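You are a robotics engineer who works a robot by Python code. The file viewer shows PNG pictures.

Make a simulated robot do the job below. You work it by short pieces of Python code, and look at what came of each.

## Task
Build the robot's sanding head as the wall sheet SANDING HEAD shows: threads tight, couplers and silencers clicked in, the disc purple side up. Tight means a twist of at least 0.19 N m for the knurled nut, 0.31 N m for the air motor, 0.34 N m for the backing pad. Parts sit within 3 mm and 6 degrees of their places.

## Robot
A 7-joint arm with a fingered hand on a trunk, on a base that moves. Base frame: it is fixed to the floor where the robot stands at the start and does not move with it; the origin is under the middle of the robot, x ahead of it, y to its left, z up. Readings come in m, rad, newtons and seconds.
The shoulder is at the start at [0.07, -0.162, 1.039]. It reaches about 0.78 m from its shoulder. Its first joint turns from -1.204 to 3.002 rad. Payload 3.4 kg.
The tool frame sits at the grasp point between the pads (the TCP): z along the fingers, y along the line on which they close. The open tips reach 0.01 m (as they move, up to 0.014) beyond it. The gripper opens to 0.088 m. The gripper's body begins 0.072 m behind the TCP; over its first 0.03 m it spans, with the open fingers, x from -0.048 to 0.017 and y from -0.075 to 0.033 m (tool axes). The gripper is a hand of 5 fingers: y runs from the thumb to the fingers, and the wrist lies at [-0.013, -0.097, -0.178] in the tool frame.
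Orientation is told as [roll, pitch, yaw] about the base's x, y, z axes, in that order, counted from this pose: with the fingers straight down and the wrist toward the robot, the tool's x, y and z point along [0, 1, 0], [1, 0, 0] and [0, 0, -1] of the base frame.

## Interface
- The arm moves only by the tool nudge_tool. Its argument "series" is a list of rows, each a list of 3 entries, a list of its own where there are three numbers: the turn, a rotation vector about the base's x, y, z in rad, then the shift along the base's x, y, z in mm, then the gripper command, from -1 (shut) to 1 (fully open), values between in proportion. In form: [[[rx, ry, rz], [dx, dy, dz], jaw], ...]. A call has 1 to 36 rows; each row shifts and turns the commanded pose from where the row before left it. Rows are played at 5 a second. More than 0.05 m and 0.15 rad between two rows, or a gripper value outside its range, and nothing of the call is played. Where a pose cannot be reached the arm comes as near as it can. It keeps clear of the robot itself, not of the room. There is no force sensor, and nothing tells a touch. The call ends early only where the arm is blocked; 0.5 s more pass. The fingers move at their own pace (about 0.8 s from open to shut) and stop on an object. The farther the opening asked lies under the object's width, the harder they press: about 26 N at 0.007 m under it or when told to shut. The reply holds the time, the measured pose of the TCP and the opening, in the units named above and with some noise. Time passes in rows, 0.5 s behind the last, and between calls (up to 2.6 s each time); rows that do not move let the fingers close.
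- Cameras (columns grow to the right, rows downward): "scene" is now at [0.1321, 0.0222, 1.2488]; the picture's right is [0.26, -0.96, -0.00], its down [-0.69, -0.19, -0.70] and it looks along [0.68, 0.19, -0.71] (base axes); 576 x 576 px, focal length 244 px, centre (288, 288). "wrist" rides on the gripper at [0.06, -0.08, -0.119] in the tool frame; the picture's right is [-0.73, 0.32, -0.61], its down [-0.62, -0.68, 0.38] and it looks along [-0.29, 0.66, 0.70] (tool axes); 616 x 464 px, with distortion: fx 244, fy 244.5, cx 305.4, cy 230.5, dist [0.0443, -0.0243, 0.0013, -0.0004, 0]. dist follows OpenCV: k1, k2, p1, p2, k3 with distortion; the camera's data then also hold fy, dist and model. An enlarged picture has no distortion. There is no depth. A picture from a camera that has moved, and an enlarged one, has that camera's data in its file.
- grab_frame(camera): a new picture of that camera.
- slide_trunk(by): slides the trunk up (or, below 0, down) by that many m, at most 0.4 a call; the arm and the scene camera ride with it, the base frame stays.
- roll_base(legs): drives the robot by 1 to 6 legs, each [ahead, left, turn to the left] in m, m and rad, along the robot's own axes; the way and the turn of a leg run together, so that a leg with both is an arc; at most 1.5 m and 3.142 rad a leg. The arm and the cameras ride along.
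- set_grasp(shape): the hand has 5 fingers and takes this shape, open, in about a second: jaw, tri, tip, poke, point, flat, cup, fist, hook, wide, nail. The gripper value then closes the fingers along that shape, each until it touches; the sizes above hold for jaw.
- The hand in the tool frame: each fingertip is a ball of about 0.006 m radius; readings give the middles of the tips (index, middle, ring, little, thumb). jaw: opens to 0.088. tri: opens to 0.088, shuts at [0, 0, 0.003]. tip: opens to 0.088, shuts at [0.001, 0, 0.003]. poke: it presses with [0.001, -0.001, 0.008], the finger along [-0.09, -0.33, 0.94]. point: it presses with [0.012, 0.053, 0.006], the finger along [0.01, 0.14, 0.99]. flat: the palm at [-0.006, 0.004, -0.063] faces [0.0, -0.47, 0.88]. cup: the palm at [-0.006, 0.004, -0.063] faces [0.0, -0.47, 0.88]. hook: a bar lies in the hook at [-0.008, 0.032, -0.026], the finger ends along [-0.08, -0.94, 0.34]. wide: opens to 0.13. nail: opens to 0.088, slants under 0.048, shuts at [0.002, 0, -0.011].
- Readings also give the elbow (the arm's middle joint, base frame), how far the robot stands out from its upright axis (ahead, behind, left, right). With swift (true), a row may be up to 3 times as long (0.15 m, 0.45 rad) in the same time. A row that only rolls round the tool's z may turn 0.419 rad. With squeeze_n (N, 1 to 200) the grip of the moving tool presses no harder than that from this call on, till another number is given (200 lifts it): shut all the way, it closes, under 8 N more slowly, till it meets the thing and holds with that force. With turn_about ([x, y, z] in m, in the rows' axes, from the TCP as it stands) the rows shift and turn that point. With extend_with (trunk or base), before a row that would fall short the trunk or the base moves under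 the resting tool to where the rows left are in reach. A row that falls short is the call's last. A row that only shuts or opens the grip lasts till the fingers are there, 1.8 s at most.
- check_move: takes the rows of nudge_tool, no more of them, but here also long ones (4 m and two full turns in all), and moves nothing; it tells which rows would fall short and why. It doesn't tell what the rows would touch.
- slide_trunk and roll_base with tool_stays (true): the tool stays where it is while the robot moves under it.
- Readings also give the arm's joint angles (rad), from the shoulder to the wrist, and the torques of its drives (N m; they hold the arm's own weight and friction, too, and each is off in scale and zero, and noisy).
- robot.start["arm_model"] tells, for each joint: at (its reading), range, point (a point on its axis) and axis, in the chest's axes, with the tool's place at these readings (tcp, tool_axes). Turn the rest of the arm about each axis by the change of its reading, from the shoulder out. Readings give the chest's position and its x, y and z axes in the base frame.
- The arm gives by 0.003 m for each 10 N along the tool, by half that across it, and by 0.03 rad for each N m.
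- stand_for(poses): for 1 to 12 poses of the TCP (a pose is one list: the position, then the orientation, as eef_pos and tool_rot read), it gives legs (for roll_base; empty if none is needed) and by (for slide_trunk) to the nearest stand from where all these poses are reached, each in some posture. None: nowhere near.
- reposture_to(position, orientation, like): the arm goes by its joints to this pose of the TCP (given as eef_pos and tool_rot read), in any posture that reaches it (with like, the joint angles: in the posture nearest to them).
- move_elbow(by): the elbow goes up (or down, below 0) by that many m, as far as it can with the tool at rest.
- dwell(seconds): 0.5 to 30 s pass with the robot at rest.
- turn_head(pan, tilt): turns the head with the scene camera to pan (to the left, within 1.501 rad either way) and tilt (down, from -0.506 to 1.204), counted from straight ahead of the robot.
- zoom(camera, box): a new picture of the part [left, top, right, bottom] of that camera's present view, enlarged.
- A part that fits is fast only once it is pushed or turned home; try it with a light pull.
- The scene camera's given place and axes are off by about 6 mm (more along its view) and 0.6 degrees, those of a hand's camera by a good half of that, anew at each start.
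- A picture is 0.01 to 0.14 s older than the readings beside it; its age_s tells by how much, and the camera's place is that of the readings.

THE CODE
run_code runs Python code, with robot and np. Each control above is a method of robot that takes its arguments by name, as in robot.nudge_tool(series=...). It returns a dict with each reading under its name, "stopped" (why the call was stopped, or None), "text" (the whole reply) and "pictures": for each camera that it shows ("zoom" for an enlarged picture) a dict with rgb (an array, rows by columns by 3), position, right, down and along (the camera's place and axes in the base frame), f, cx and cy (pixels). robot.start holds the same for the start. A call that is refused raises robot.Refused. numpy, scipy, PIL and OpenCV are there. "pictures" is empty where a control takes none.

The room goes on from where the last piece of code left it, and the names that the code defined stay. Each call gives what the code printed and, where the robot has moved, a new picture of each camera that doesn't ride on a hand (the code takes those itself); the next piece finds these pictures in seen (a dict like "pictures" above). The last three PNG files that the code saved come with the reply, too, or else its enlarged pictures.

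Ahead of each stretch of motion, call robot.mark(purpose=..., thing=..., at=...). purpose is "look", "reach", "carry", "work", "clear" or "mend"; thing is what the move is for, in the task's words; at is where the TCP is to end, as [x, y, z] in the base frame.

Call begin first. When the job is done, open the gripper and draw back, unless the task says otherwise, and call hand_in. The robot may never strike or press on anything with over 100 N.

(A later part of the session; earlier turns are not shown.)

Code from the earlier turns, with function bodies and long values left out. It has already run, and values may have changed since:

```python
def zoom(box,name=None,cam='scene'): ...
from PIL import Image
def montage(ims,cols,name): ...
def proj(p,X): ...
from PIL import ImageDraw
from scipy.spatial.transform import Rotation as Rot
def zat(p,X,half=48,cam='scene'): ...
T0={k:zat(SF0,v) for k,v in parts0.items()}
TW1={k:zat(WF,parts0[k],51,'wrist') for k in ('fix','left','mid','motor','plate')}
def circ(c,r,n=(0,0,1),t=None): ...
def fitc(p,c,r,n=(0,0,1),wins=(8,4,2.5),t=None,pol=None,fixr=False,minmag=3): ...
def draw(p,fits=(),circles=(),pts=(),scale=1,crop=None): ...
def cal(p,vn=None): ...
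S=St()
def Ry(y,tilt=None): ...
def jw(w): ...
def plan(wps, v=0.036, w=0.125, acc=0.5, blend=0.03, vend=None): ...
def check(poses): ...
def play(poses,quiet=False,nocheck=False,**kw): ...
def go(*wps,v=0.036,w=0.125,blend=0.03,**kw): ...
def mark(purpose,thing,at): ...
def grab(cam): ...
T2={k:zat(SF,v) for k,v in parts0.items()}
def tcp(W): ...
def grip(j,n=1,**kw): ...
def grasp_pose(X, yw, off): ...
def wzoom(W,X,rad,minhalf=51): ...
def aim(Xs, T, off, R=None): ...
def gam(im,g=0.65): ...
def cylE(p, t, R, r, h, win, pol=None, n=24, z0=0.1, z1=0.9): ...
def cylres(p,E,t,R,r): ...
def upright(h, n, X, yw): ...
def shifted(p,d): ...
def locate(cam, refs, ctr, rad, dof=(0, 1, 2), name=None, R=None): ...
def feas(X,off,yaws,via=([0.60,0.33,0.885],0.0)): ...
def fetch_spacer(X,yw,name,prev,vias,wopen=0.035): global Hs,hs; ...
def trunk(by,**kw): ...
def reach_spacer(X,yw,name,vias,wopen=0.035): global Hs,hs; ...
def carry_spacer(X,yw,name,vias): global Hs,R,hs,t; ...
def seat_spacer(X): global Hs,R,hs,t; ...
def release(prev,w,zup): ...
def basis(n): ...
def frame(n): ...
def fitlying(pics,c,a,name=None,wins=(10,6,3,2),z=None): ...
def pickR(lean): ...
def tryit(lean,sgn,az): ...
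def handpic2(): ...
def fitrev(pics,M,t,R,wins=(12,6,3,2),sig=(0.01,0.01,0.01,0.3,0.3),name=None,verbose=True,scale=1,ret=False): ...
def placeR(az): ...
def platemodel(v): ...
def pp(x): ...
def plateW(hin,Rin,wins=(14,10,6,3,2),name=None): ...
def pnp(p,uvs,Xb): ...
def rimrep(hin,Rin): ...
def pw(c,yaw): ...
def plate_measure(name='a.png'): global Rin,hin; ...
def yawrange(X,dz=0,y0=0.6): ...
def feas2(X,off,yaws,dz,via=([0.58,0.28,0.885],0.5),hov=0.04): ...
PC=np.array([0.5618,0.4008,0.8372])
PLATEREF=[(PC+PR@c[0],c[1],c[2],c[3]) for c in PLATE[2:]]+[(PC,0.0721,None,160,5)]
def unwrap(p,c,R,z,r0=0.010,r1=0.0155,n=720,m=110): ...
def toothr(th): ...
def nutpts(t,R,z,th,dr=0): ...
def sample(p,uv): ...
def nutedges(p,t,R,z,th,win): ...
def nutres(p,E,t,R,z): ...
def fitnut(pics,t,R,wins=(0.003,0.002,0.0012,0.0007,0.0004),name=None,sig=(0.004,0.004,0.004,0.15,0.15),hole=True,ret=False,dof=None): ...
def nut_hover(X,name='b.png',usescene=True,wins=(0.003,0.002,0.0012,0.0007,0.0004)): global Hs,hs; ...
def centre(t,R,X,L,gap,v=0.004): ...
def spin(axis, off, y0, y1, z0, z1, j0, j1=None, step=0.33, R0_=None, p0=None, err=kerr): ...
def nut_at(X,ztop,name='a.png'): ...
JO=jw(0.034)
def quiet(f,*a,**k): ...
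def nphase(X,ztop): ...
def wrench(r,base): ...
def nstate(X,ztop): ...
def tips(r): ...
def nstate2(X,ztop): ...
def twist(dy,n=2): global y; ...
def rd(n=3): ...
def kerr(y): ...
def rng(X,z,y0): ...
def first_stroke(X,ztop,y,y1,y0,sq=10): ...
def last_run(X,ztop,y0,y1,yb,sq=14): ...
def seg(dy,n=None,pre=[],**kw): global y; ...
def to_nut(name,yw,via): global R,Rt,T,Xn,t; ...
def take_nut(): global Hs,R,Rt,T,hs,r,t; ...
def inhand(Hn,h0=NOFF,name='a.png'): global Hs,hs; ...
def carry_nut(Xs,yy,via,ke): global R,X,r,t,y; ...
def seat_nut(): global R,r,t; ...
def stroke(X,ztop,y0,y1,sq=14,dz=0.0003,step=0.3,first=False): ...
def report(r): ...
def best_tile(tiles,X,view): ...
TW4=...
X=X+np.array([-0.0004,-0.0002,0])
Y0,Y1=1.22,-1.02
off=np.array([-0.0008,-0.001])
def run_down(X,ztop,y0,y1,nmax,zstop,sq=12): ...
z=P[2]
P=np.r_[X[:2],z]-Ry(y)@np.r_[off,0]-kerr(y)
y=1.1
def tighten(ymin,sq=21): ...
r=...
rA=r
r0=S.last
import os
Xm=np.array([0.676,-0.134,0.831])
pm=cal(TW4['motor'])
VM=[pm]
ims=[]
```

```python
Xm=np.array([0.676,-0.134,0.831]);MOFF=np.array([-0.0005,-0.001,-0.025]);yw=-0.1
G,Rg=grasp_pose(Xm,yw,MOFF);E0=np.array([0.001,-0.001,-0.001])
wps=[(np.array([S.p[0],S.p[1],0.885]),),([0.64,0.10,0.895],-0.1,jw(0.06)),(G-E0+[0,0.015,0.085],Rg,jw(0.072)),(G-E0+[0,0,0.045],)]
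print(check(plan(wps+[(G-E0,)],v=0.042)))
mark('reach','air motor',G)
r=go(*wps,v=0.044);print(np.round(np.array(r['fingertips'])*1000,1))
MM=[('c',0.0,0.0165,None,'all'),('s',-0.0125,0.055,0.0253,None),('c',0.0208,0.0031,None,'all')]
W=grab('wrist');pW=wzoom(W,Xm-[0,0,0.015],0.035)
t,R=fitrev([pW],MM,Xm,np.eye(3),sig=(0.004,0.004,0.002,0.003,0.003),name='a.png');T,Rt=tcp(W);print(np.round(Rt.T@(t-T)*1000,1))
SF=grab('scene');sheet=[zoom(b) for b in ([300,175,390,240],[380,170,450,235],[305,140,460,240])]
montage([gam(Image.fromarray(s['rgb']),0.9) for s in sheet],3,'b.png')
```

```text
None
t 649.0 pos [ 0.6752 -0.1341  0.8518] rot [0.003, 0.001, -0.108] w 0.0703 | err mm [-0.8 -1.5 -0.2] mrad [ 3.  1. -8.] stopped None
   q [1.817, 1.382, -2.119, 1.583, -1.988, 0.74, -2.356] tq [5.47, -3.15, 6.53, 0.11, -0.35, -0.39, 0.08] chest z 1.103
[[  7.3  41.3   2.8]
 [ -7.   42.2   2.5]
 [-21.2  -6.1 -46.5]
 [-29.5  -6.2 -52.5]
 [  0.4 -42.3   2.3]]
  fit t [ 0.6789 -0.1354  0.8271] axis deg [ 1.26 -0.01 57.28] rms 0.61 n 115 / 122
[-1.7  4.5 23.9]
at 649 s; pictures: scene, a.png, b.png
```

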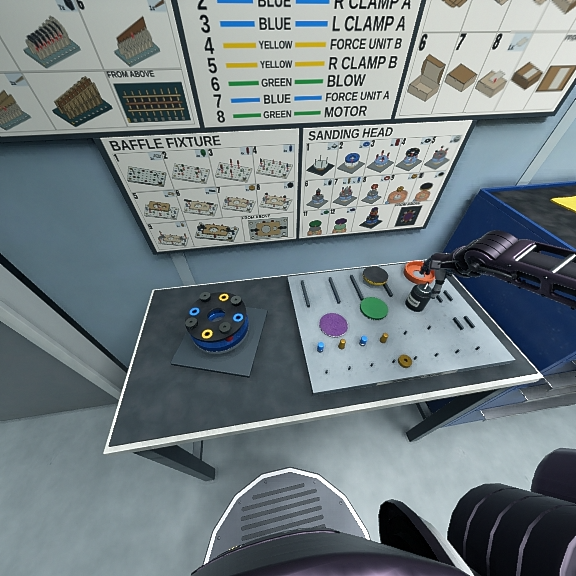

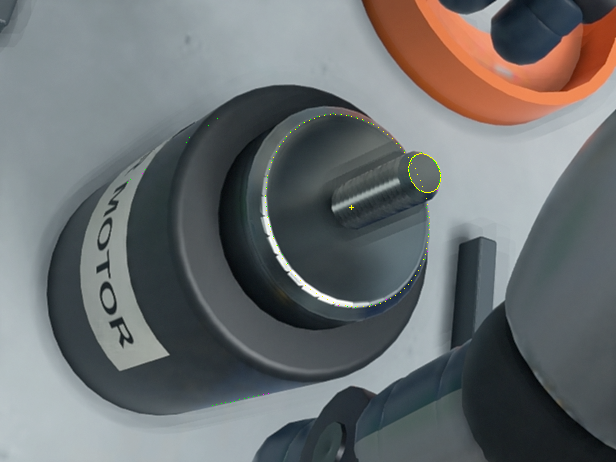

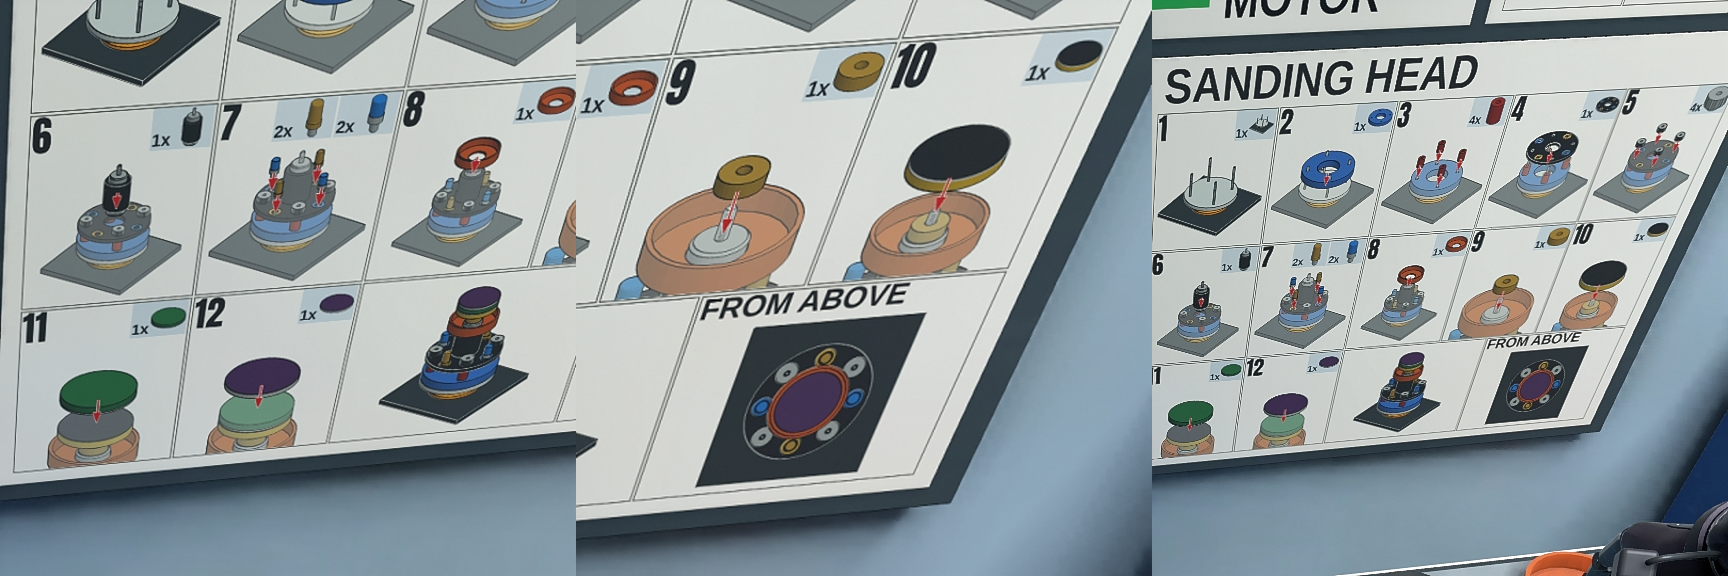

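```python
ims=[gam(Image.fromarray(zoom(b)['rgb']),0.9) for b in ([318,176,342,200],[340,174,368,202],[300,186,336,222])]
montage(ims,3,'b.png')
pW2=wzoom(W,Xm+[0,0,0.005],0.022);pS=cal(zat(SF,Xm-[0,0,0.015],24))
fs=[];ims=[]
for z,r_ in((0.8515,0.0031),(0.831,0.0160)):
    cs=[]
    for p in (pm,pW2):
        k=p['f']/np.linalg.norm(Xm-p['position']);f=fitc(p,np.r_[Xm[:2],z],r_,wins=(0.0012*k,0.0006*k,3,2));cs.append(f);print(z,np.round(f['c'],4),round(f['r'],5),f['n'],round(f['rms'],2))
        ims.append(gam(draw(p,[f]),0.7))
    A=np.zeros((3,3));b=np.zeros(3)
    for p,f in zip((pm,pW2),cs):
        d=f['c']-p['position'];d/=np.linalg.norm(d);M_=np.eye(3)-np.outer(d,d);A+=M_;b+=M_@p['position']
    c=np.linalg.solve(A,b);print('  tri',np.round(c,4),[round(f['r']*(p['position'][2]-c[2])/(p['position'][2]-z),5) for p,f in zip((pm,pW2),cs)])
montage(ims,2,'a.png')
```

```text
0.8515 [ 0.6761 -0.1345  0.8515] 0.00295 85 0.23
0.8515 [ 0.677  -0.1334  0.8515] 0.00296 82 0.27
  tri [ 0.6775 -0.134   0.8502] [np.float64(0.003), np.float64(0.003)]
0.831 [ 0.6759 -0.1343  0.831 ] 0.01604 49 0.52
0.831 [ 0.677  -0.1333  0.831 ] 0.01581 52 0.51
  tri [ 0.6773 -0.1339  0.8295] [np.float64(0.0163), np.float64(0.01597)]
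at 649 s; pictures: b.png, a.png
```

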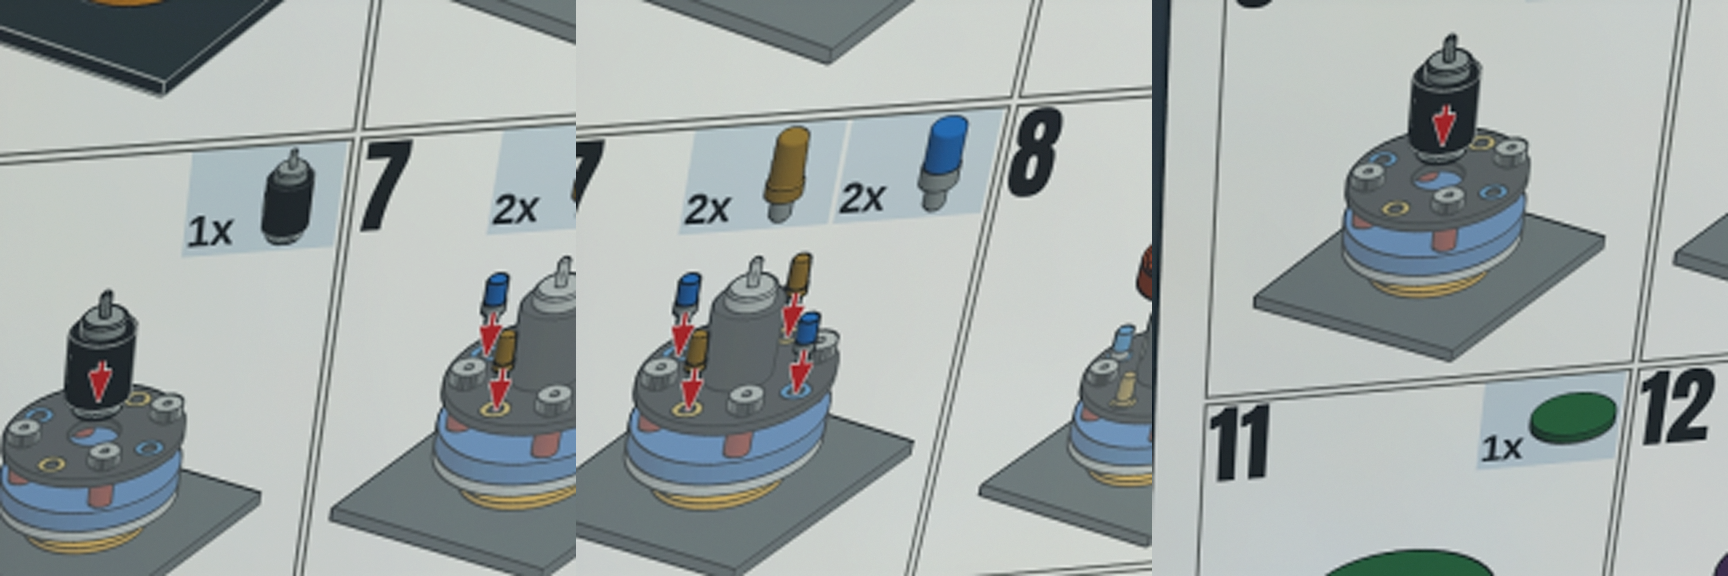

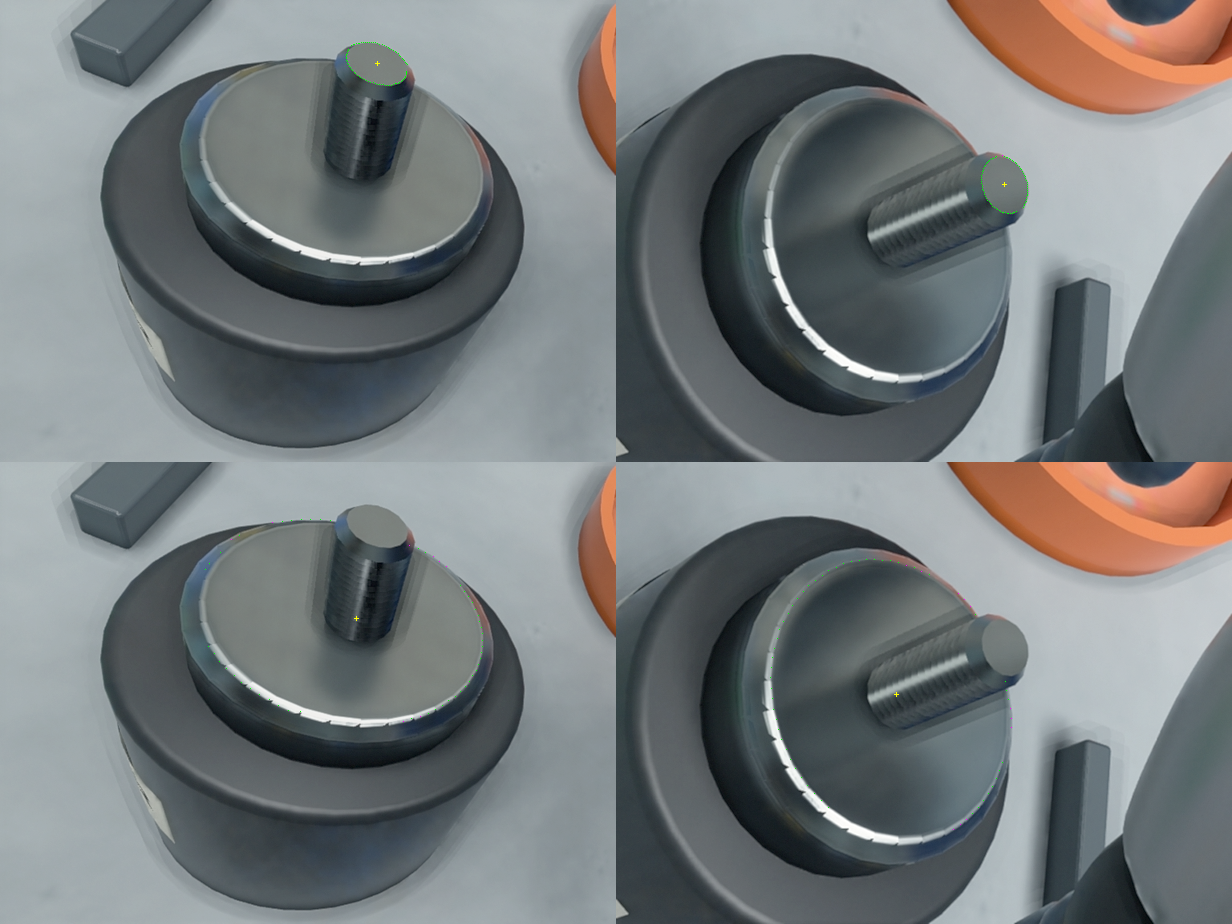

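```python
Xm=np.array([0.6771,-0.1335,0.8305]);T,Rt=tcp(W)
pB=wzoom(W,Xm-[0,0,0.03],0.045)
for p in (pB,pm,pS):
    k=p['f']/np.linalg.norm(p['position']-Xm);E=cylE(p,Xm-[0,0,0.016],np.eye(3),0.025,0.05,max(3,0.002*k),None)
    res=cylres(p,E,Xm,np.eye(3),0.025);print(len(E),'median res mm',np.round(np.percentile(res,[10,25,50,75,90])/k*1000,2))
P=aim(Xm,T,MOFF,Rt);print(np.round((P-S.p)*1000,1))
go((P+[0,0,0.025],),(P,),v=0.02,blend=0.006,quiet=True)
r=grip(-1,squeeze_n=20);print(tips(r))
MM=[('c',0.0,0.016,None,'all'),('s',-0.016,0.05,0.025,None),('c',0.0206,0.003,None,'all')]
W=grab('wrist');T,Rt=tcp(W);pW=wzoom(W,Xm-[0,0,0.015],0.04)
t,R=fitrev([pW],MM,T+Rt@MOFF,np.eye(3),sig=(0.004,0.004,0.001,0.003,0.003),name='a.png');print(np.round(Rt.T@(t-T)*1000,1))
gam(Image.fromarray(zat(grab('scene'),Xm-[0,0,0.02],36)['rgb']),0.75).save('b.png')
```

```text
47 median res mm [-0.08  0.81  0.85  1.12  1.43]
42 median res mm [0.11 0.76 1.13 1.61 1.63]
48 median res mm [-0.47  0.6   1.1   1.22  1.23]
[  3.6   0.3 -45.5]
t 652.7 pos [ 0.6783 -0.1334  0.8064] rot [0.001, 0.001, -0.108] w 0.0406 | err mm [-1.3 -1.1 -0.1] mrad [ 1.  1. -8.] stopped None
   q [1.688, 1.321, -2.143, 1.51, -2.051, 0.604, -2.262] tq [6.73, -2.19, 7.22, -0.76, -0.4, -0.71, 0.04] chest z 1.103
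[[7.8, 28.3, 2.5], [-6.6, 27.9, 2.7], [-0.5, -29.4, 2.6]]
  fit t [ 0.6788 -0.1328  0.8317] axis deg [ 0.29 -0.92 57.29] rms 0.55 n 78 / 83
[ -0.4  -0.3 -24.9]
at 653 s; pictures: scene, a.png, b.png
```

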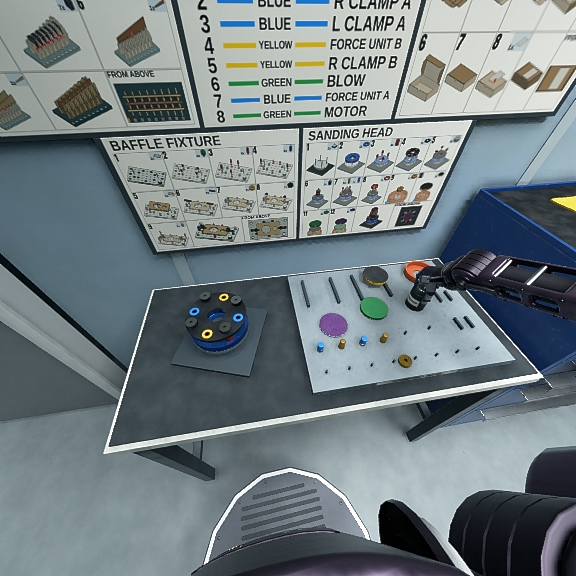

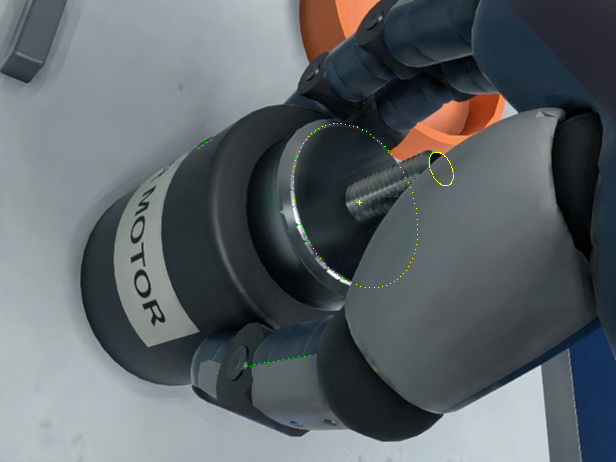

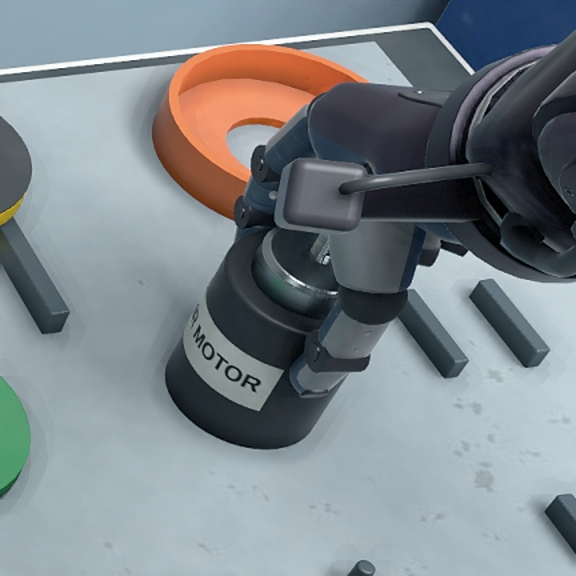

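```python
hm,Hm=Rt.T@(t-T),Rt.T@np.eye(3);box=[200,190,400,340];Z0=zoom(box,cam='wrist');tq0=r['joint torques'];Wg=W
mark('carry','air motor',[PC[0],PC[1],PC[2]+0.052])
r=go((S.p+[0,0,0.028],),v=0.006);print(tips(r),wrench(r,tq0))
Z1=zoom(box,cam='wrist');montage([gam(Image.fromarray(z['rgb']),0.7) for z in (Z0,Z1)],2,'a.png')
SF=grab('scene');pS=cal(zat(SF,Xm-[0,0,0.03],28));gam(Image.fromarray(pS['rgb']),0.75).save('b.png')
```

```text
t 655.2 pos [ 0.6789 -0.1324  0.8339] rot [0.003, -0.001, -0.108] w 0.0407 | err mm [-0.7 -0.1 -0.6] mrad [ 3. -1. -8.] stopped None
   q [1.749, 1.356, -2.108, 1.55, -2.011, 0.689, -2.327] tq [7.17, -2.59, 8.26, -0.2, -0.52, -0.71, 0.09] chest z 1.1042
[[7.8, 28.3, 2.5], [-8.0, 28.1, 3.5], [-0.5, -29.4, 2.6]] (array([-0.1, -0.4, -2.2]), np.float64(0.05))
at 655 s; pictures: scene, a.png, b.png
```

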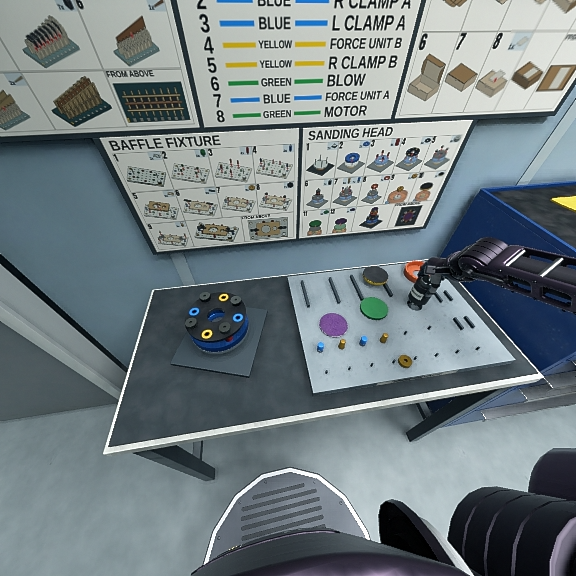

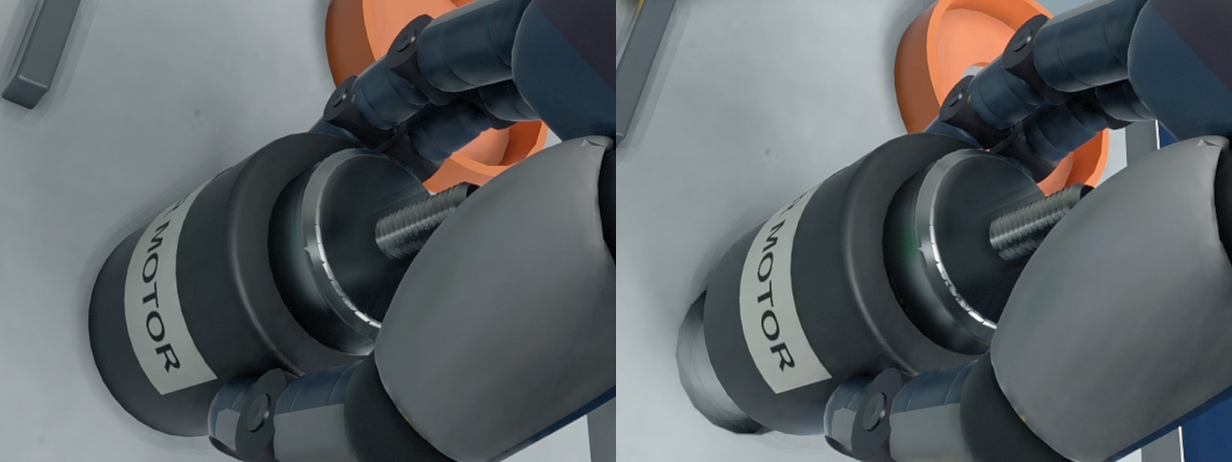

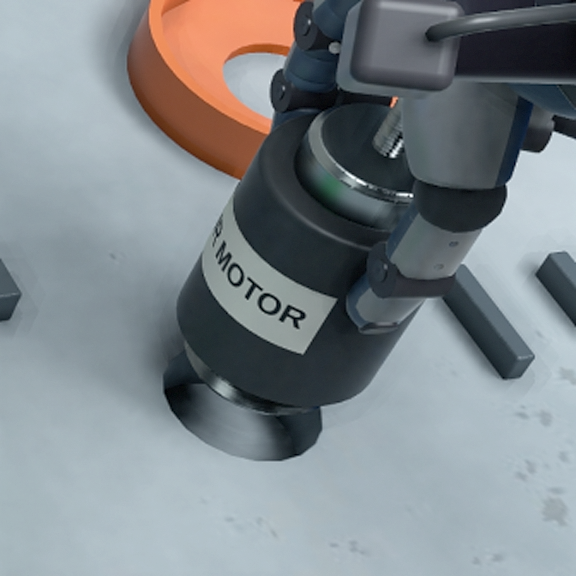

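```python
W=grab('wrist');T,Rt=tcp(W);t=T+Rt@hm
MM=[('c',0.0,0.016,None,'near'),('s',-0.016,0.05,0.026,None),('c',-0.0712,0.026,None,'near')]
pS=cal(zat(SF,t-[0,0,0.05],26));pW=wzoom(W,t-[0,0,0.035],0.045)
t1,R1,ims=fitrev([pS],MM,t,np.eye(3),sig=(0.004,0.004,0.001,0.003,0.003),ret=True)
p2=cal(zat(SF,t1-[0,0,0.078],16))
im=gam(draw(p2,circles=[(t1-[0,0,0.0712],0.026,R1[:,2])],scale=2),0.6);d=ImageDraw.Draw(im)
for L,c in ((0.008,(255,0,0)),(0.012,(0,255,0)),(0.016,(0,128,255))):
    for u,v in (proj(p2,circ(t1-[0,0,0.0712+L],0.020))+.5)*2-.5:d.ellipse((u-1,v-1,u+1,v+1),fill=c)
im.save('a.png');ims[0].save('b.png')
```

```text
fit t [ 0.6792 -0.1339  0.8582] axis deg [ 0.32 -0.71 57.29] rms 0.48 n 103 / 104
at 655 s; pictures: a.png, b.png
```

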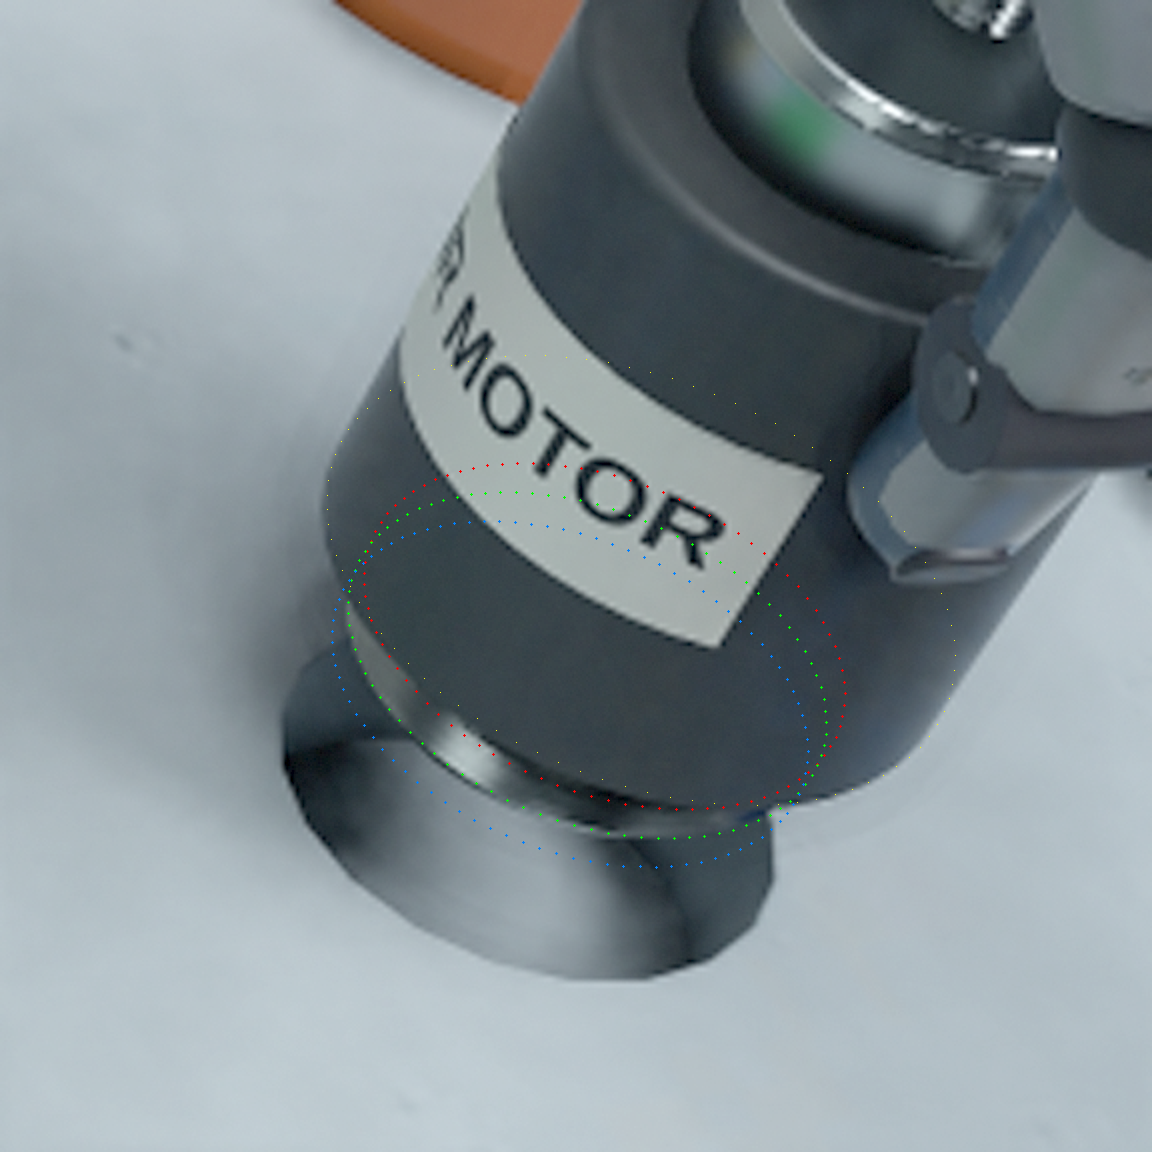

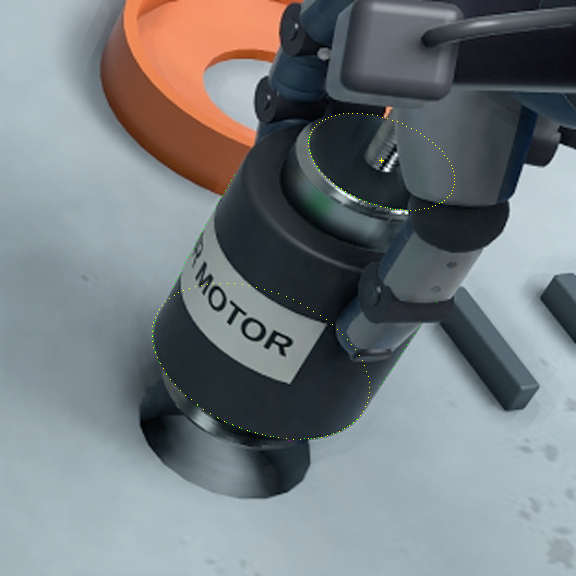

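```python
ML=0.0845;X=PC.copy();y=1.15
Ph,Rh=upright(hm,Hm[:,2],X+[0,0,ML+0.008],y);Ph=Ph-np.array([-0.0003,-0.0018,-0.0005])
p0=S.p.copy()
wps=[(p0+[-0.005,0.01,0.06],),([0.61,0.2,0.935],0.6),(Ph+[0,-0.025,0.028],Rh),(Ph,)]
print(check(plan(wps,v=0.03)),Ph)
r=go(*wps,v=0.03,blend=0.025);print(tips(r))
MM=[('c',0.0,0.016,None,'near'),('s',-0.016,0.05,0.026,None),('c',-0.0712,0.026,None,'near')]
def motor_at(name='b.png',wins=(10,6,3,2),sig=(0.003,0.003,0.002,0.03,0.03)):
    global hm,Hm
    W,dW=locate('wrist',PLATEREF,PC,0.075);SF,dS=locate('scene',PLATEREF,PC,0.075,dof=(0,1))
    T,Rt=tcp(W);T=T+dW;print('  cam shifts mm: wrist',np.round(dW*1000,1),'scene',np.round(dS*1000,1),' true-cmd',np.round((T-S.p)*1000,1))
    t=T+Rt@hm;R=Rt@Hm
    pW=shifted(wzoom(W,t-[0,0,0.04]-dW,0.05),dW);pS=shifted(cal(zat(SF,t-[0,0,0.045],44)),dS)
    t,R,ims=fitrev([pW,pS],MM,t,R,wins=wins,sig=sig,ret=True,scale=1.3)
    for im,p in zip(ims,(pW,pS)):
        d=ImageDraw.Draw(im)
        for u,v in (proj(p,circ(PC,0.0208))+.5)*1.3-.5:d.point((u,v),fill=(0,255,255))
        for u,v in (proj(p,circ(t-0.0832*R[:,2],0.020))+.5)*1.3-.5:d.point((u,v),fill=(255,0,0))
    montage(ims,2,name);print('  bottom - bore mm',np.round((t-ML*R[:,2]-PC)*1000,2),'shoulder gap',round((t[2]-0.0712-PC[2])*1000,2),'in hand',np.round(Rt.T@(t-T)*1000,1),np.round(np.degrees(Rt.T@R[:,2])[:2],1))
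    return t,R,T,Rt
t,R,T,Rt=motor_at()
```

```text
None [0.5618 0.4031 0.9053]
t 660.3 pos [0.5608 0.4023 0.9046] rot [0.007, 0.001, 1.139] w 0.0399 | err mm [-1.  -0.8 -0.7] mrad [  1.   3. -11.] stopped None
   q [1.758, 0.337, -1.881, 1.679, -1.759, 0.73, -2.56] tq [11.6, 0.86, 8.86, -0.7, -0.42, -0.82, 0.12] chest z 1.0996
[[6.8, 28.9, 3.0], [-6.5, 28.6, 2.8], [0.1, -29.5, 1.6]]
  cam shifts mm: wrist [-0.1  0.8 -0.3] scene [-0.6  0.4 -0. ]  true-cmd [-1.8 -0.9  0. ]
  fit t [0.5611 0.4029 0.9279] axis deg [-0.04  1.1  57.29] rms 0.62 n 178 / 190
  bottom - bore mm [-0.66  0.48  6.21] shoulder gap 19.5 in hand [ -0.5   1.2 -22.6] [0.9 1. ]
at 660 s; pictures: scene, b.png
```

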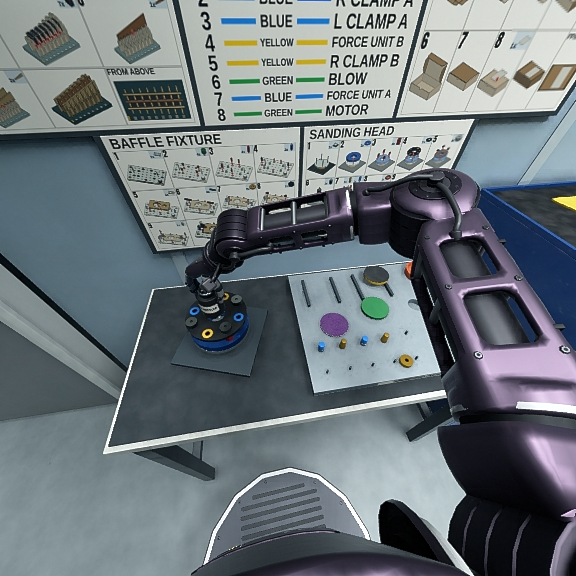

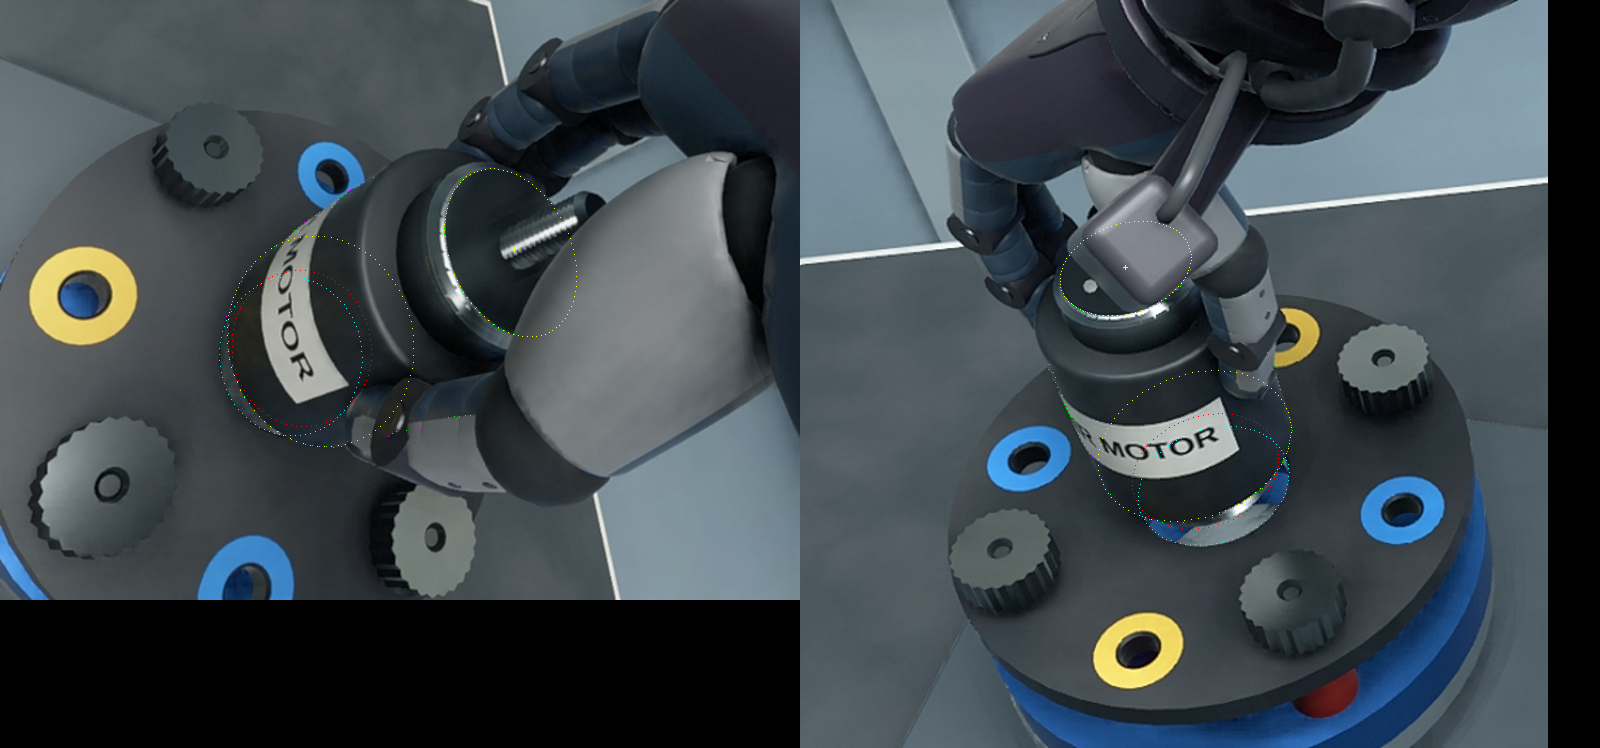

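```python
Z2=zoom(box,cam='wrist');montage([gam(Image.fromarray(z['rgb']),0.7) for z in (Z1,Z2)],2,'a.png')
hm,Hm=Rt.T@(t-T),Rt.T@R
R_=Rot.from_rotvec(0.5*np.cross(R[:,2],[0,0,1])).as_matrix()@R
b=t-ML*R[:,2]
r=centre(b+ML*R_[:,2],R_,X,ML,0.002)
t,R,T,Rt=motor_at(wins=(6,3,2))
```

```text
t 661.4 pos [0.5628 0.4021 0.9001] rot [0.015, -0.007, 1.139] w 0.04 | err mm [ 0.3  0.1 -1. ] mrad [  2.   7. -11.] stopped None
   q [1.744, 0.344, -1.885, 1.677, -1.773, 0.714, -2.559] tq [11.17, -0.53, 8.75, -1.16, -0.43, -0.86, 0.09] chest z 1.0996
  cam shifts mm: wrist [-0.7 -1.1  1.5] scene [-0.7  0.3 -0. ]  true-cmd [-1.2 -0.8  0. ]
  fit t [0.5625 0.4018 0.9237] axis deg [ 0.29  0.47 57.29] rms 0.6 n 165 / 179
  bottom - bore mm [0.23 0.3  2.05] shoulder gap 15.34 in hand [ -0.5   1.2 -22.6] [0.8 1. ]
at 661 s; pictures: scene, a.png, b.png
```

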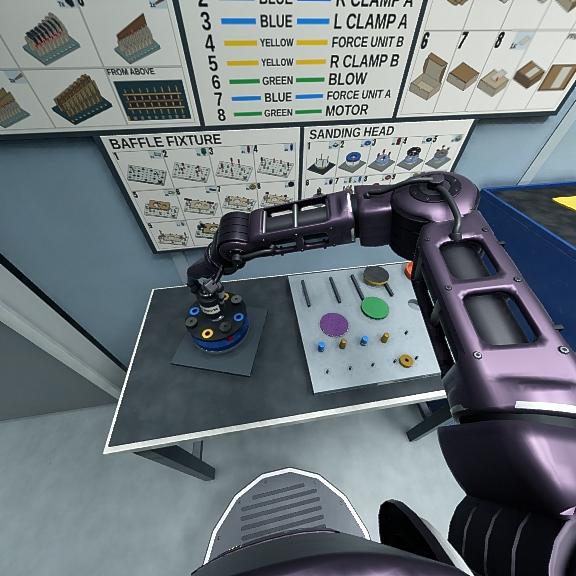

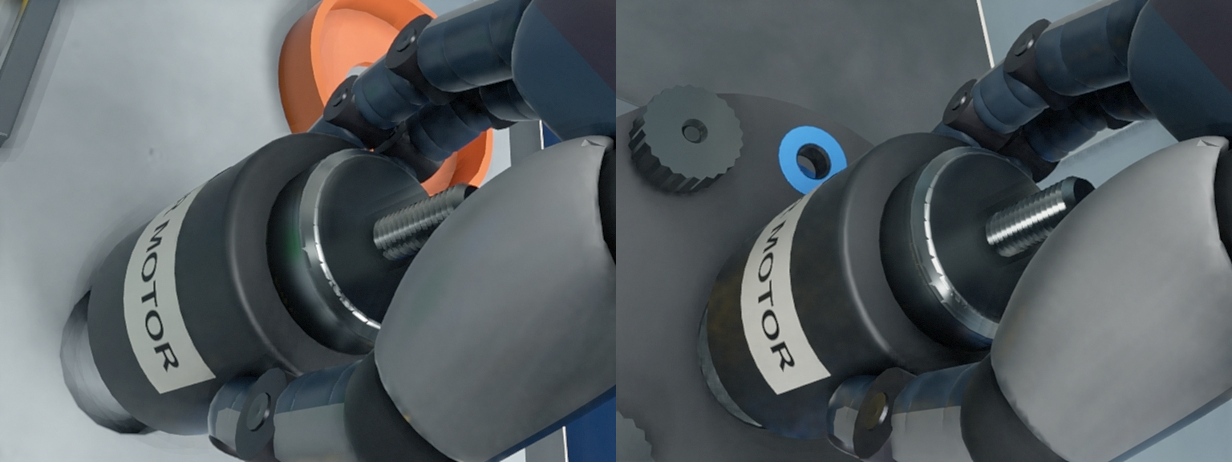

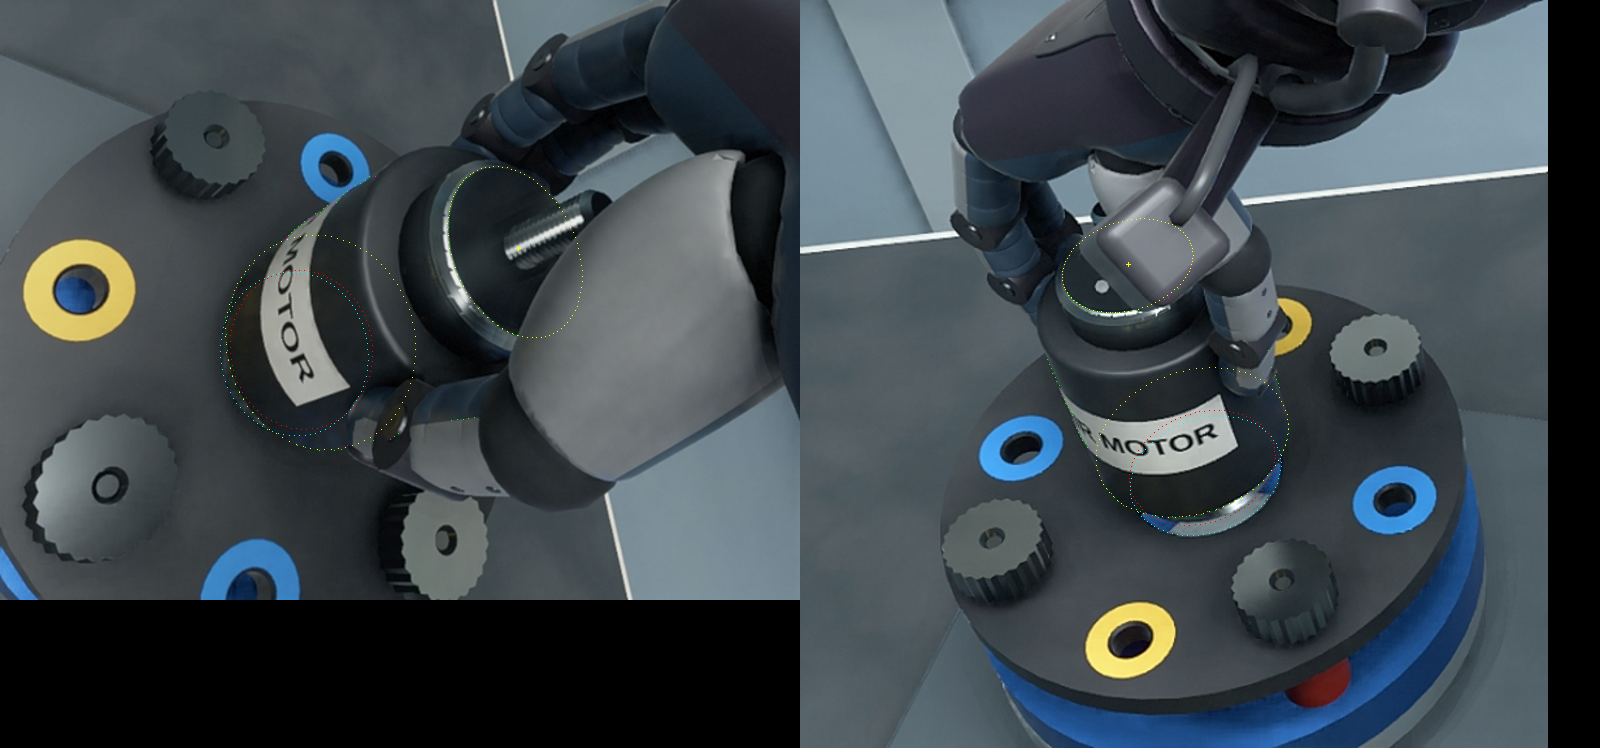

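```python
tq0=r['joint torques']
r=go((S.p+[-0.0002,-0.0003,-0.007],),v=0.004);print(wrench(r,tq0))
t,R,T,Rt=motor_at(wins=(6,3,2));g=t[2]-0.0712-PC[2]
if g<0.0092:
    r=go((S.p+[0,0,-0.0045],),v=0.003);print(wrench(r,tq0))
    t,R,T,Rt=motor_at(wins=(6,3,2))
```

```text
t 662.7 pos [0.5619 0.4012 0.8935] rot [0.015, -0.007, 1.139] w 0.0393 | err mm [-0.4 -0.5 -0.6] mrad [  2.   7. -11.] stopped None
   q [1.731, 0.342, -1.89, 1.679, -1.796, 0.707, -2.545] tq [11.07, -0.42, 8.86, -0.89, -0.45, -0.84, 0.11] chest z 1.0996
(array([-0. , -0. , -0.1]), np.float64(0.02))
  cam shifts mm: wrist [-1.3 -0.2  0.7] scene [-0.6  0.3 -0. ]  true-cmd [-1.5 -0.5  0.2]
  fit t [0.5618 0.4016 0.917 ] axis deg [ 0.18  0.44 57.29] rms 0.65 n 170 / 183
  bottom - bore mm [-0.26  0.15 -4.74] shoulder gap 8.56 in hand [ -0.5   1.  -22.7] [0.8 0.8]
t 663.7 pos [0.562  0.4012 0.891 ] rot [0.015, -0.007, 1.138] w 0.0393 | err mm [-0.3 -0.5  1.4] mrad [  2.   7. -12.] stopped None
   q [1.726, 0.342, -1.894, 1.677, -1.806, 0.703, -2.539] tq [10.04, -1.11, 8.2, -0.24, -0.09, -0.86, 0.02] chest z 1.0997
(array([ 1.9, -1.2,  1.4]), np.float64(-0.13))
  cam shifts mm: wrist [-0.9 -0.6  0.7] scene [-0.7  0.3 -0. ]  true-cmd [-1.2 -1.   0.8]
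  fit t [0.5635 0.4014 0.9124] axis deg [ 1.2   0.42 57.28] rms 0.6 n 159 / 182
  bottom - bore mm [-0.12 -0.06 -9.3 ] shoulder gap 3.98 in hand [ -1.5   1.8 -22.1] [-0.1  1.4]
at 664 s; pictures: scene, b.png
```

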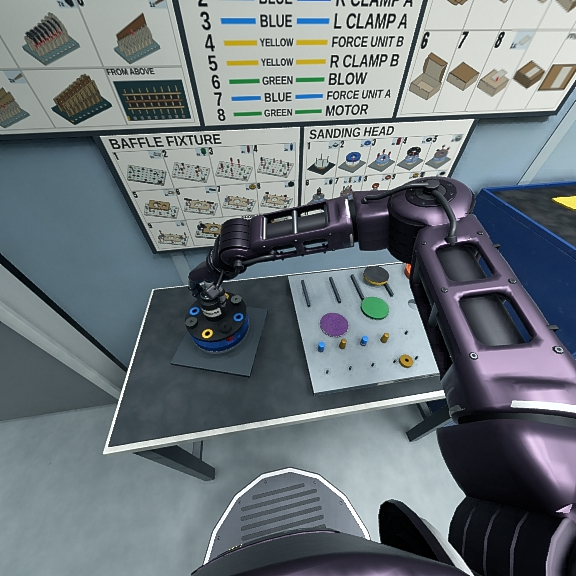

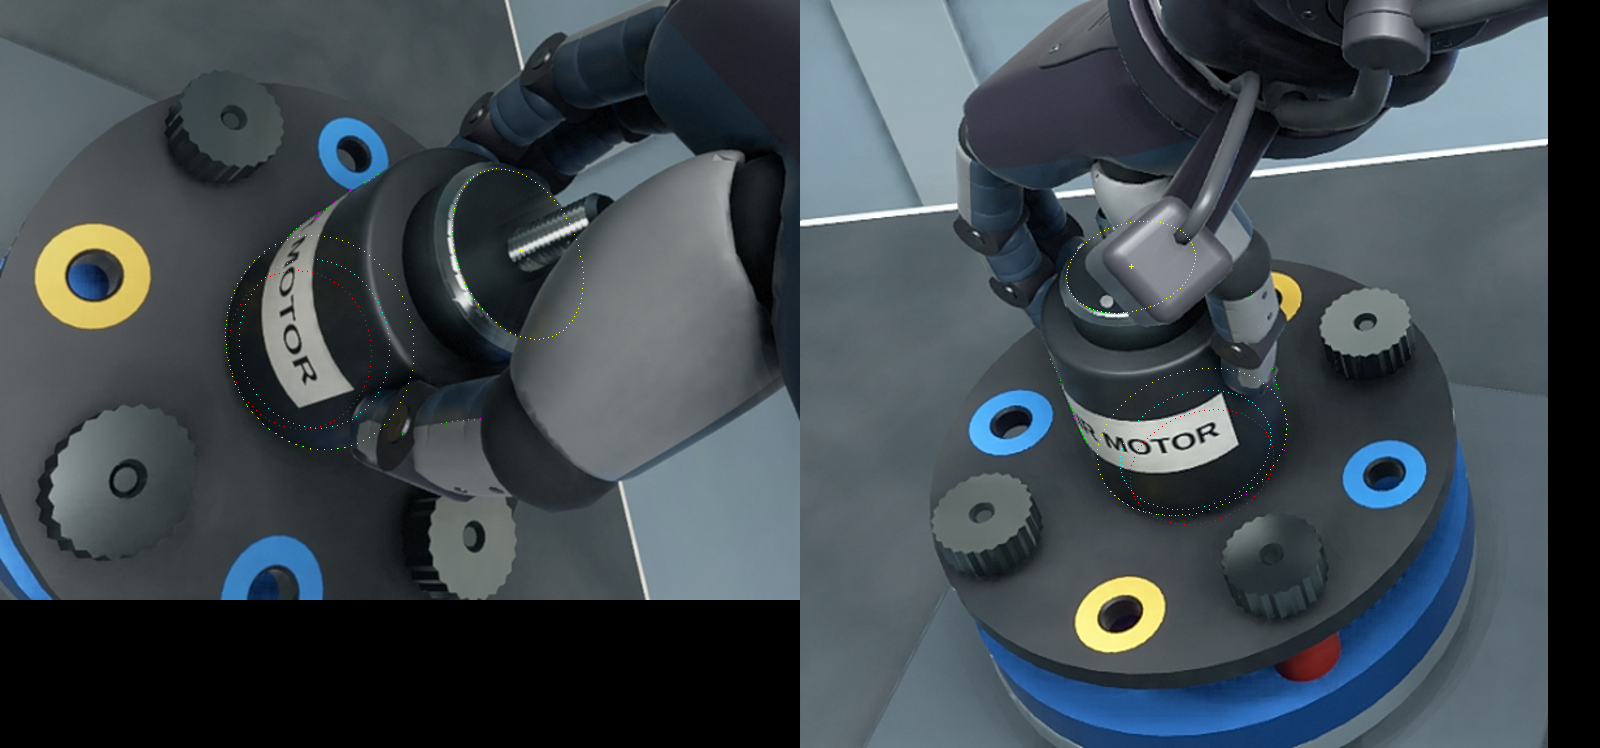

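```python
def motor_z(z0,name='a.png',verbose=True):
    W,dW=locate('wrist',PLATEREF,PC,0.075);T,Rt=tcp(W);T=T+dW;t=np.r_[PC[:2],z0]
    pW=shifted(wzoom(W,t-[0,0,0.002]-dW,0.022),dW)
    t,R=fitrev([pW],[('c',0.0,0.016,None,'all'),('c',0.0206,0.003,None,'all')],t,np.eye(3),wins=(10,5,3,2),sig=(0.0003,0.0003,0.003,0.0005,0.0005),name=name,verbose=False)
    if verbose:print('  top',round(t[2],5),'gap',round((t[2]-0.0712-PC[2])*1000,2),'xy',np.round((t-PC)[:2]*1000,1),'in hand',np.round(Rt.T@(t-T)*1000,1),'true-cmd',np.round((T-S.p)*1000,1))
    return t,T,Rt
t,T,Rt=motor_z(0.914)
print(rng(X,0.888,1.15))
```

```text
top 0.91442 gap 6.02 xy [ 0.5 -0.4] in hand [ -0.9   0.4 -24.1] true-cmd [-1.2 -1.   0.8]
[(-0.88, "row 29, 30, 31, 32, 33, 34, 35, 36 (row 29: the arm would meet the robot's body; short by 0.0 m and 0.052 rad; no clear posture reaches the last pose from here;"), (1.38, 'row 5, 6, 7, 8, 9, 10, 11, 12, 13, 14, 15, 16, 17, 18, 19, 20, 21, 22, 23, 24, 25, 26, 27, 28, 29, 30, 31, 32, 33, 34, 35, 36 (row 5: joint 7 at its end (1 is a')]
at 664 s; pictures: scene, a.png
```

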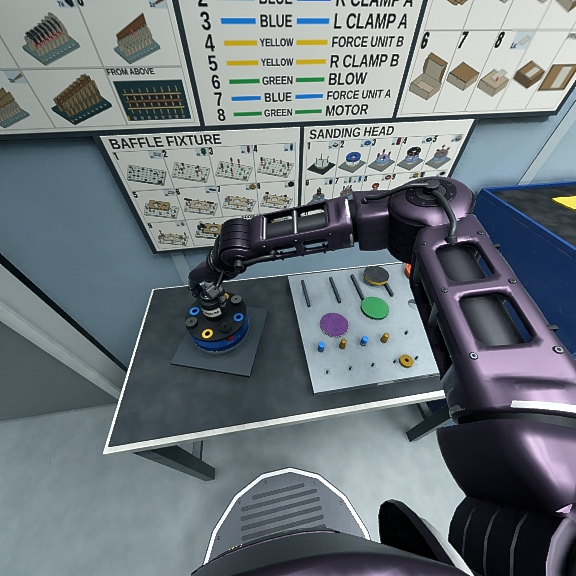

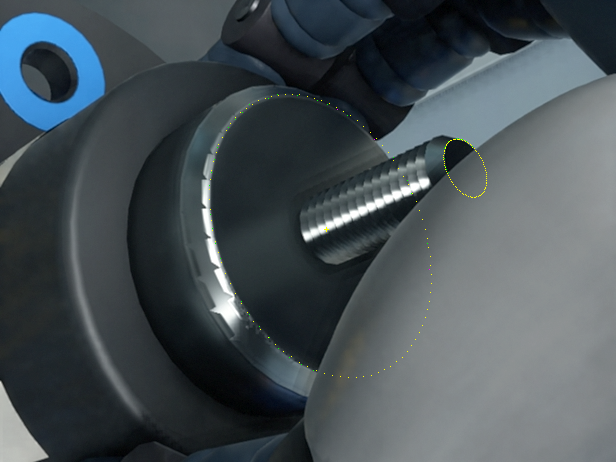

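```python
mark('work','air motor',[PC[0],PC[1],0.884])
X=PC.copy();Y0,Y1=1.3,-0.76;YR=[Y1,Y0];KE=[np.array([-0.6,-1.0,0])*1e-3,np.array([-1.2,-0.9,0])*1e-3];off=np.array([-0.0007,-0.0002]);JM=jw(0.060);MD=0.0246
def mstroke(ztop,y0,y1,sq=16,dz=0.0005,first=False,yb=None):
    z=ztop-MD
    if first:
        y_=y0-0.1;rows=[(np.r_[X[:2],z]-Ry(y_)@np.r_[off,0]-kerr(y_),Ry(y_),-1)]+spin(X,off,y_,y1,z,z-dz,-1,step=0.28,err=kerr)
    else: rows=[(S.p,S.R,-1)]+spin(X,off,y0,y1,z,z-dz,-1,step=0.28,err=kerr)
    r=play(rows,squeeze_n=sq,quiet=True)
    t,T,Rt=motor_z(ztop-dz,'b.png',False);r['top']=t[2];r['h']=Rt.T@(t-T)
    play([(S.p,S.R,JM)]+spin(X,off,y1,Y0 if yb is None else yb,z-dz,z-dz,JM,step=0.36,err=kerr),quiet=True)
    t,T,Rt=motor_z(ztop-dz,'a.png',False);h=Rt.T@(t-T)
    print('top',round(r['top'],5),round(t[2],5),'gap',round((t[2]-0.0712-PC[2])*1000,2),'h0',np.round(h*1000,1),'h1',np.round(r['h']*1000,1),tips(r),r['joint torques'][4:],'ez',round((T-S.p)[2]*1000,1))
    return t[2],r['top'],h,T
a=mstroke(0.9144,1.15,Y1,sq=18,first=True)
a=mstroke(0.9139,Y0,Y1)
```

```text
top 0.91474 0.91328 gap 4.88 h0 [ -2.6   0.4 -24.3] h1 [ -0.2  -0.8 -24.6] [[7.1, 28.0, 3.2], [-6.5, 28.6, 2.8], [0.2, -28.6, 2.4]] [-0.8, 0.04, 0.16] ez -0.3
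top 0.91411 0.91357 gap 5.17 h0 [ -1.3   0.6 -25.3] h1 [ -0.8  -0.8 -25.8] [[8.3, 28.1, 3.4], [-6.6, 27.8, 3.1], [0.1, -29.4, 2.4]] [-0.53, 0.32, -0.01] ez -0.5
at 676 s; pictures: scene, b.png, a.png
```

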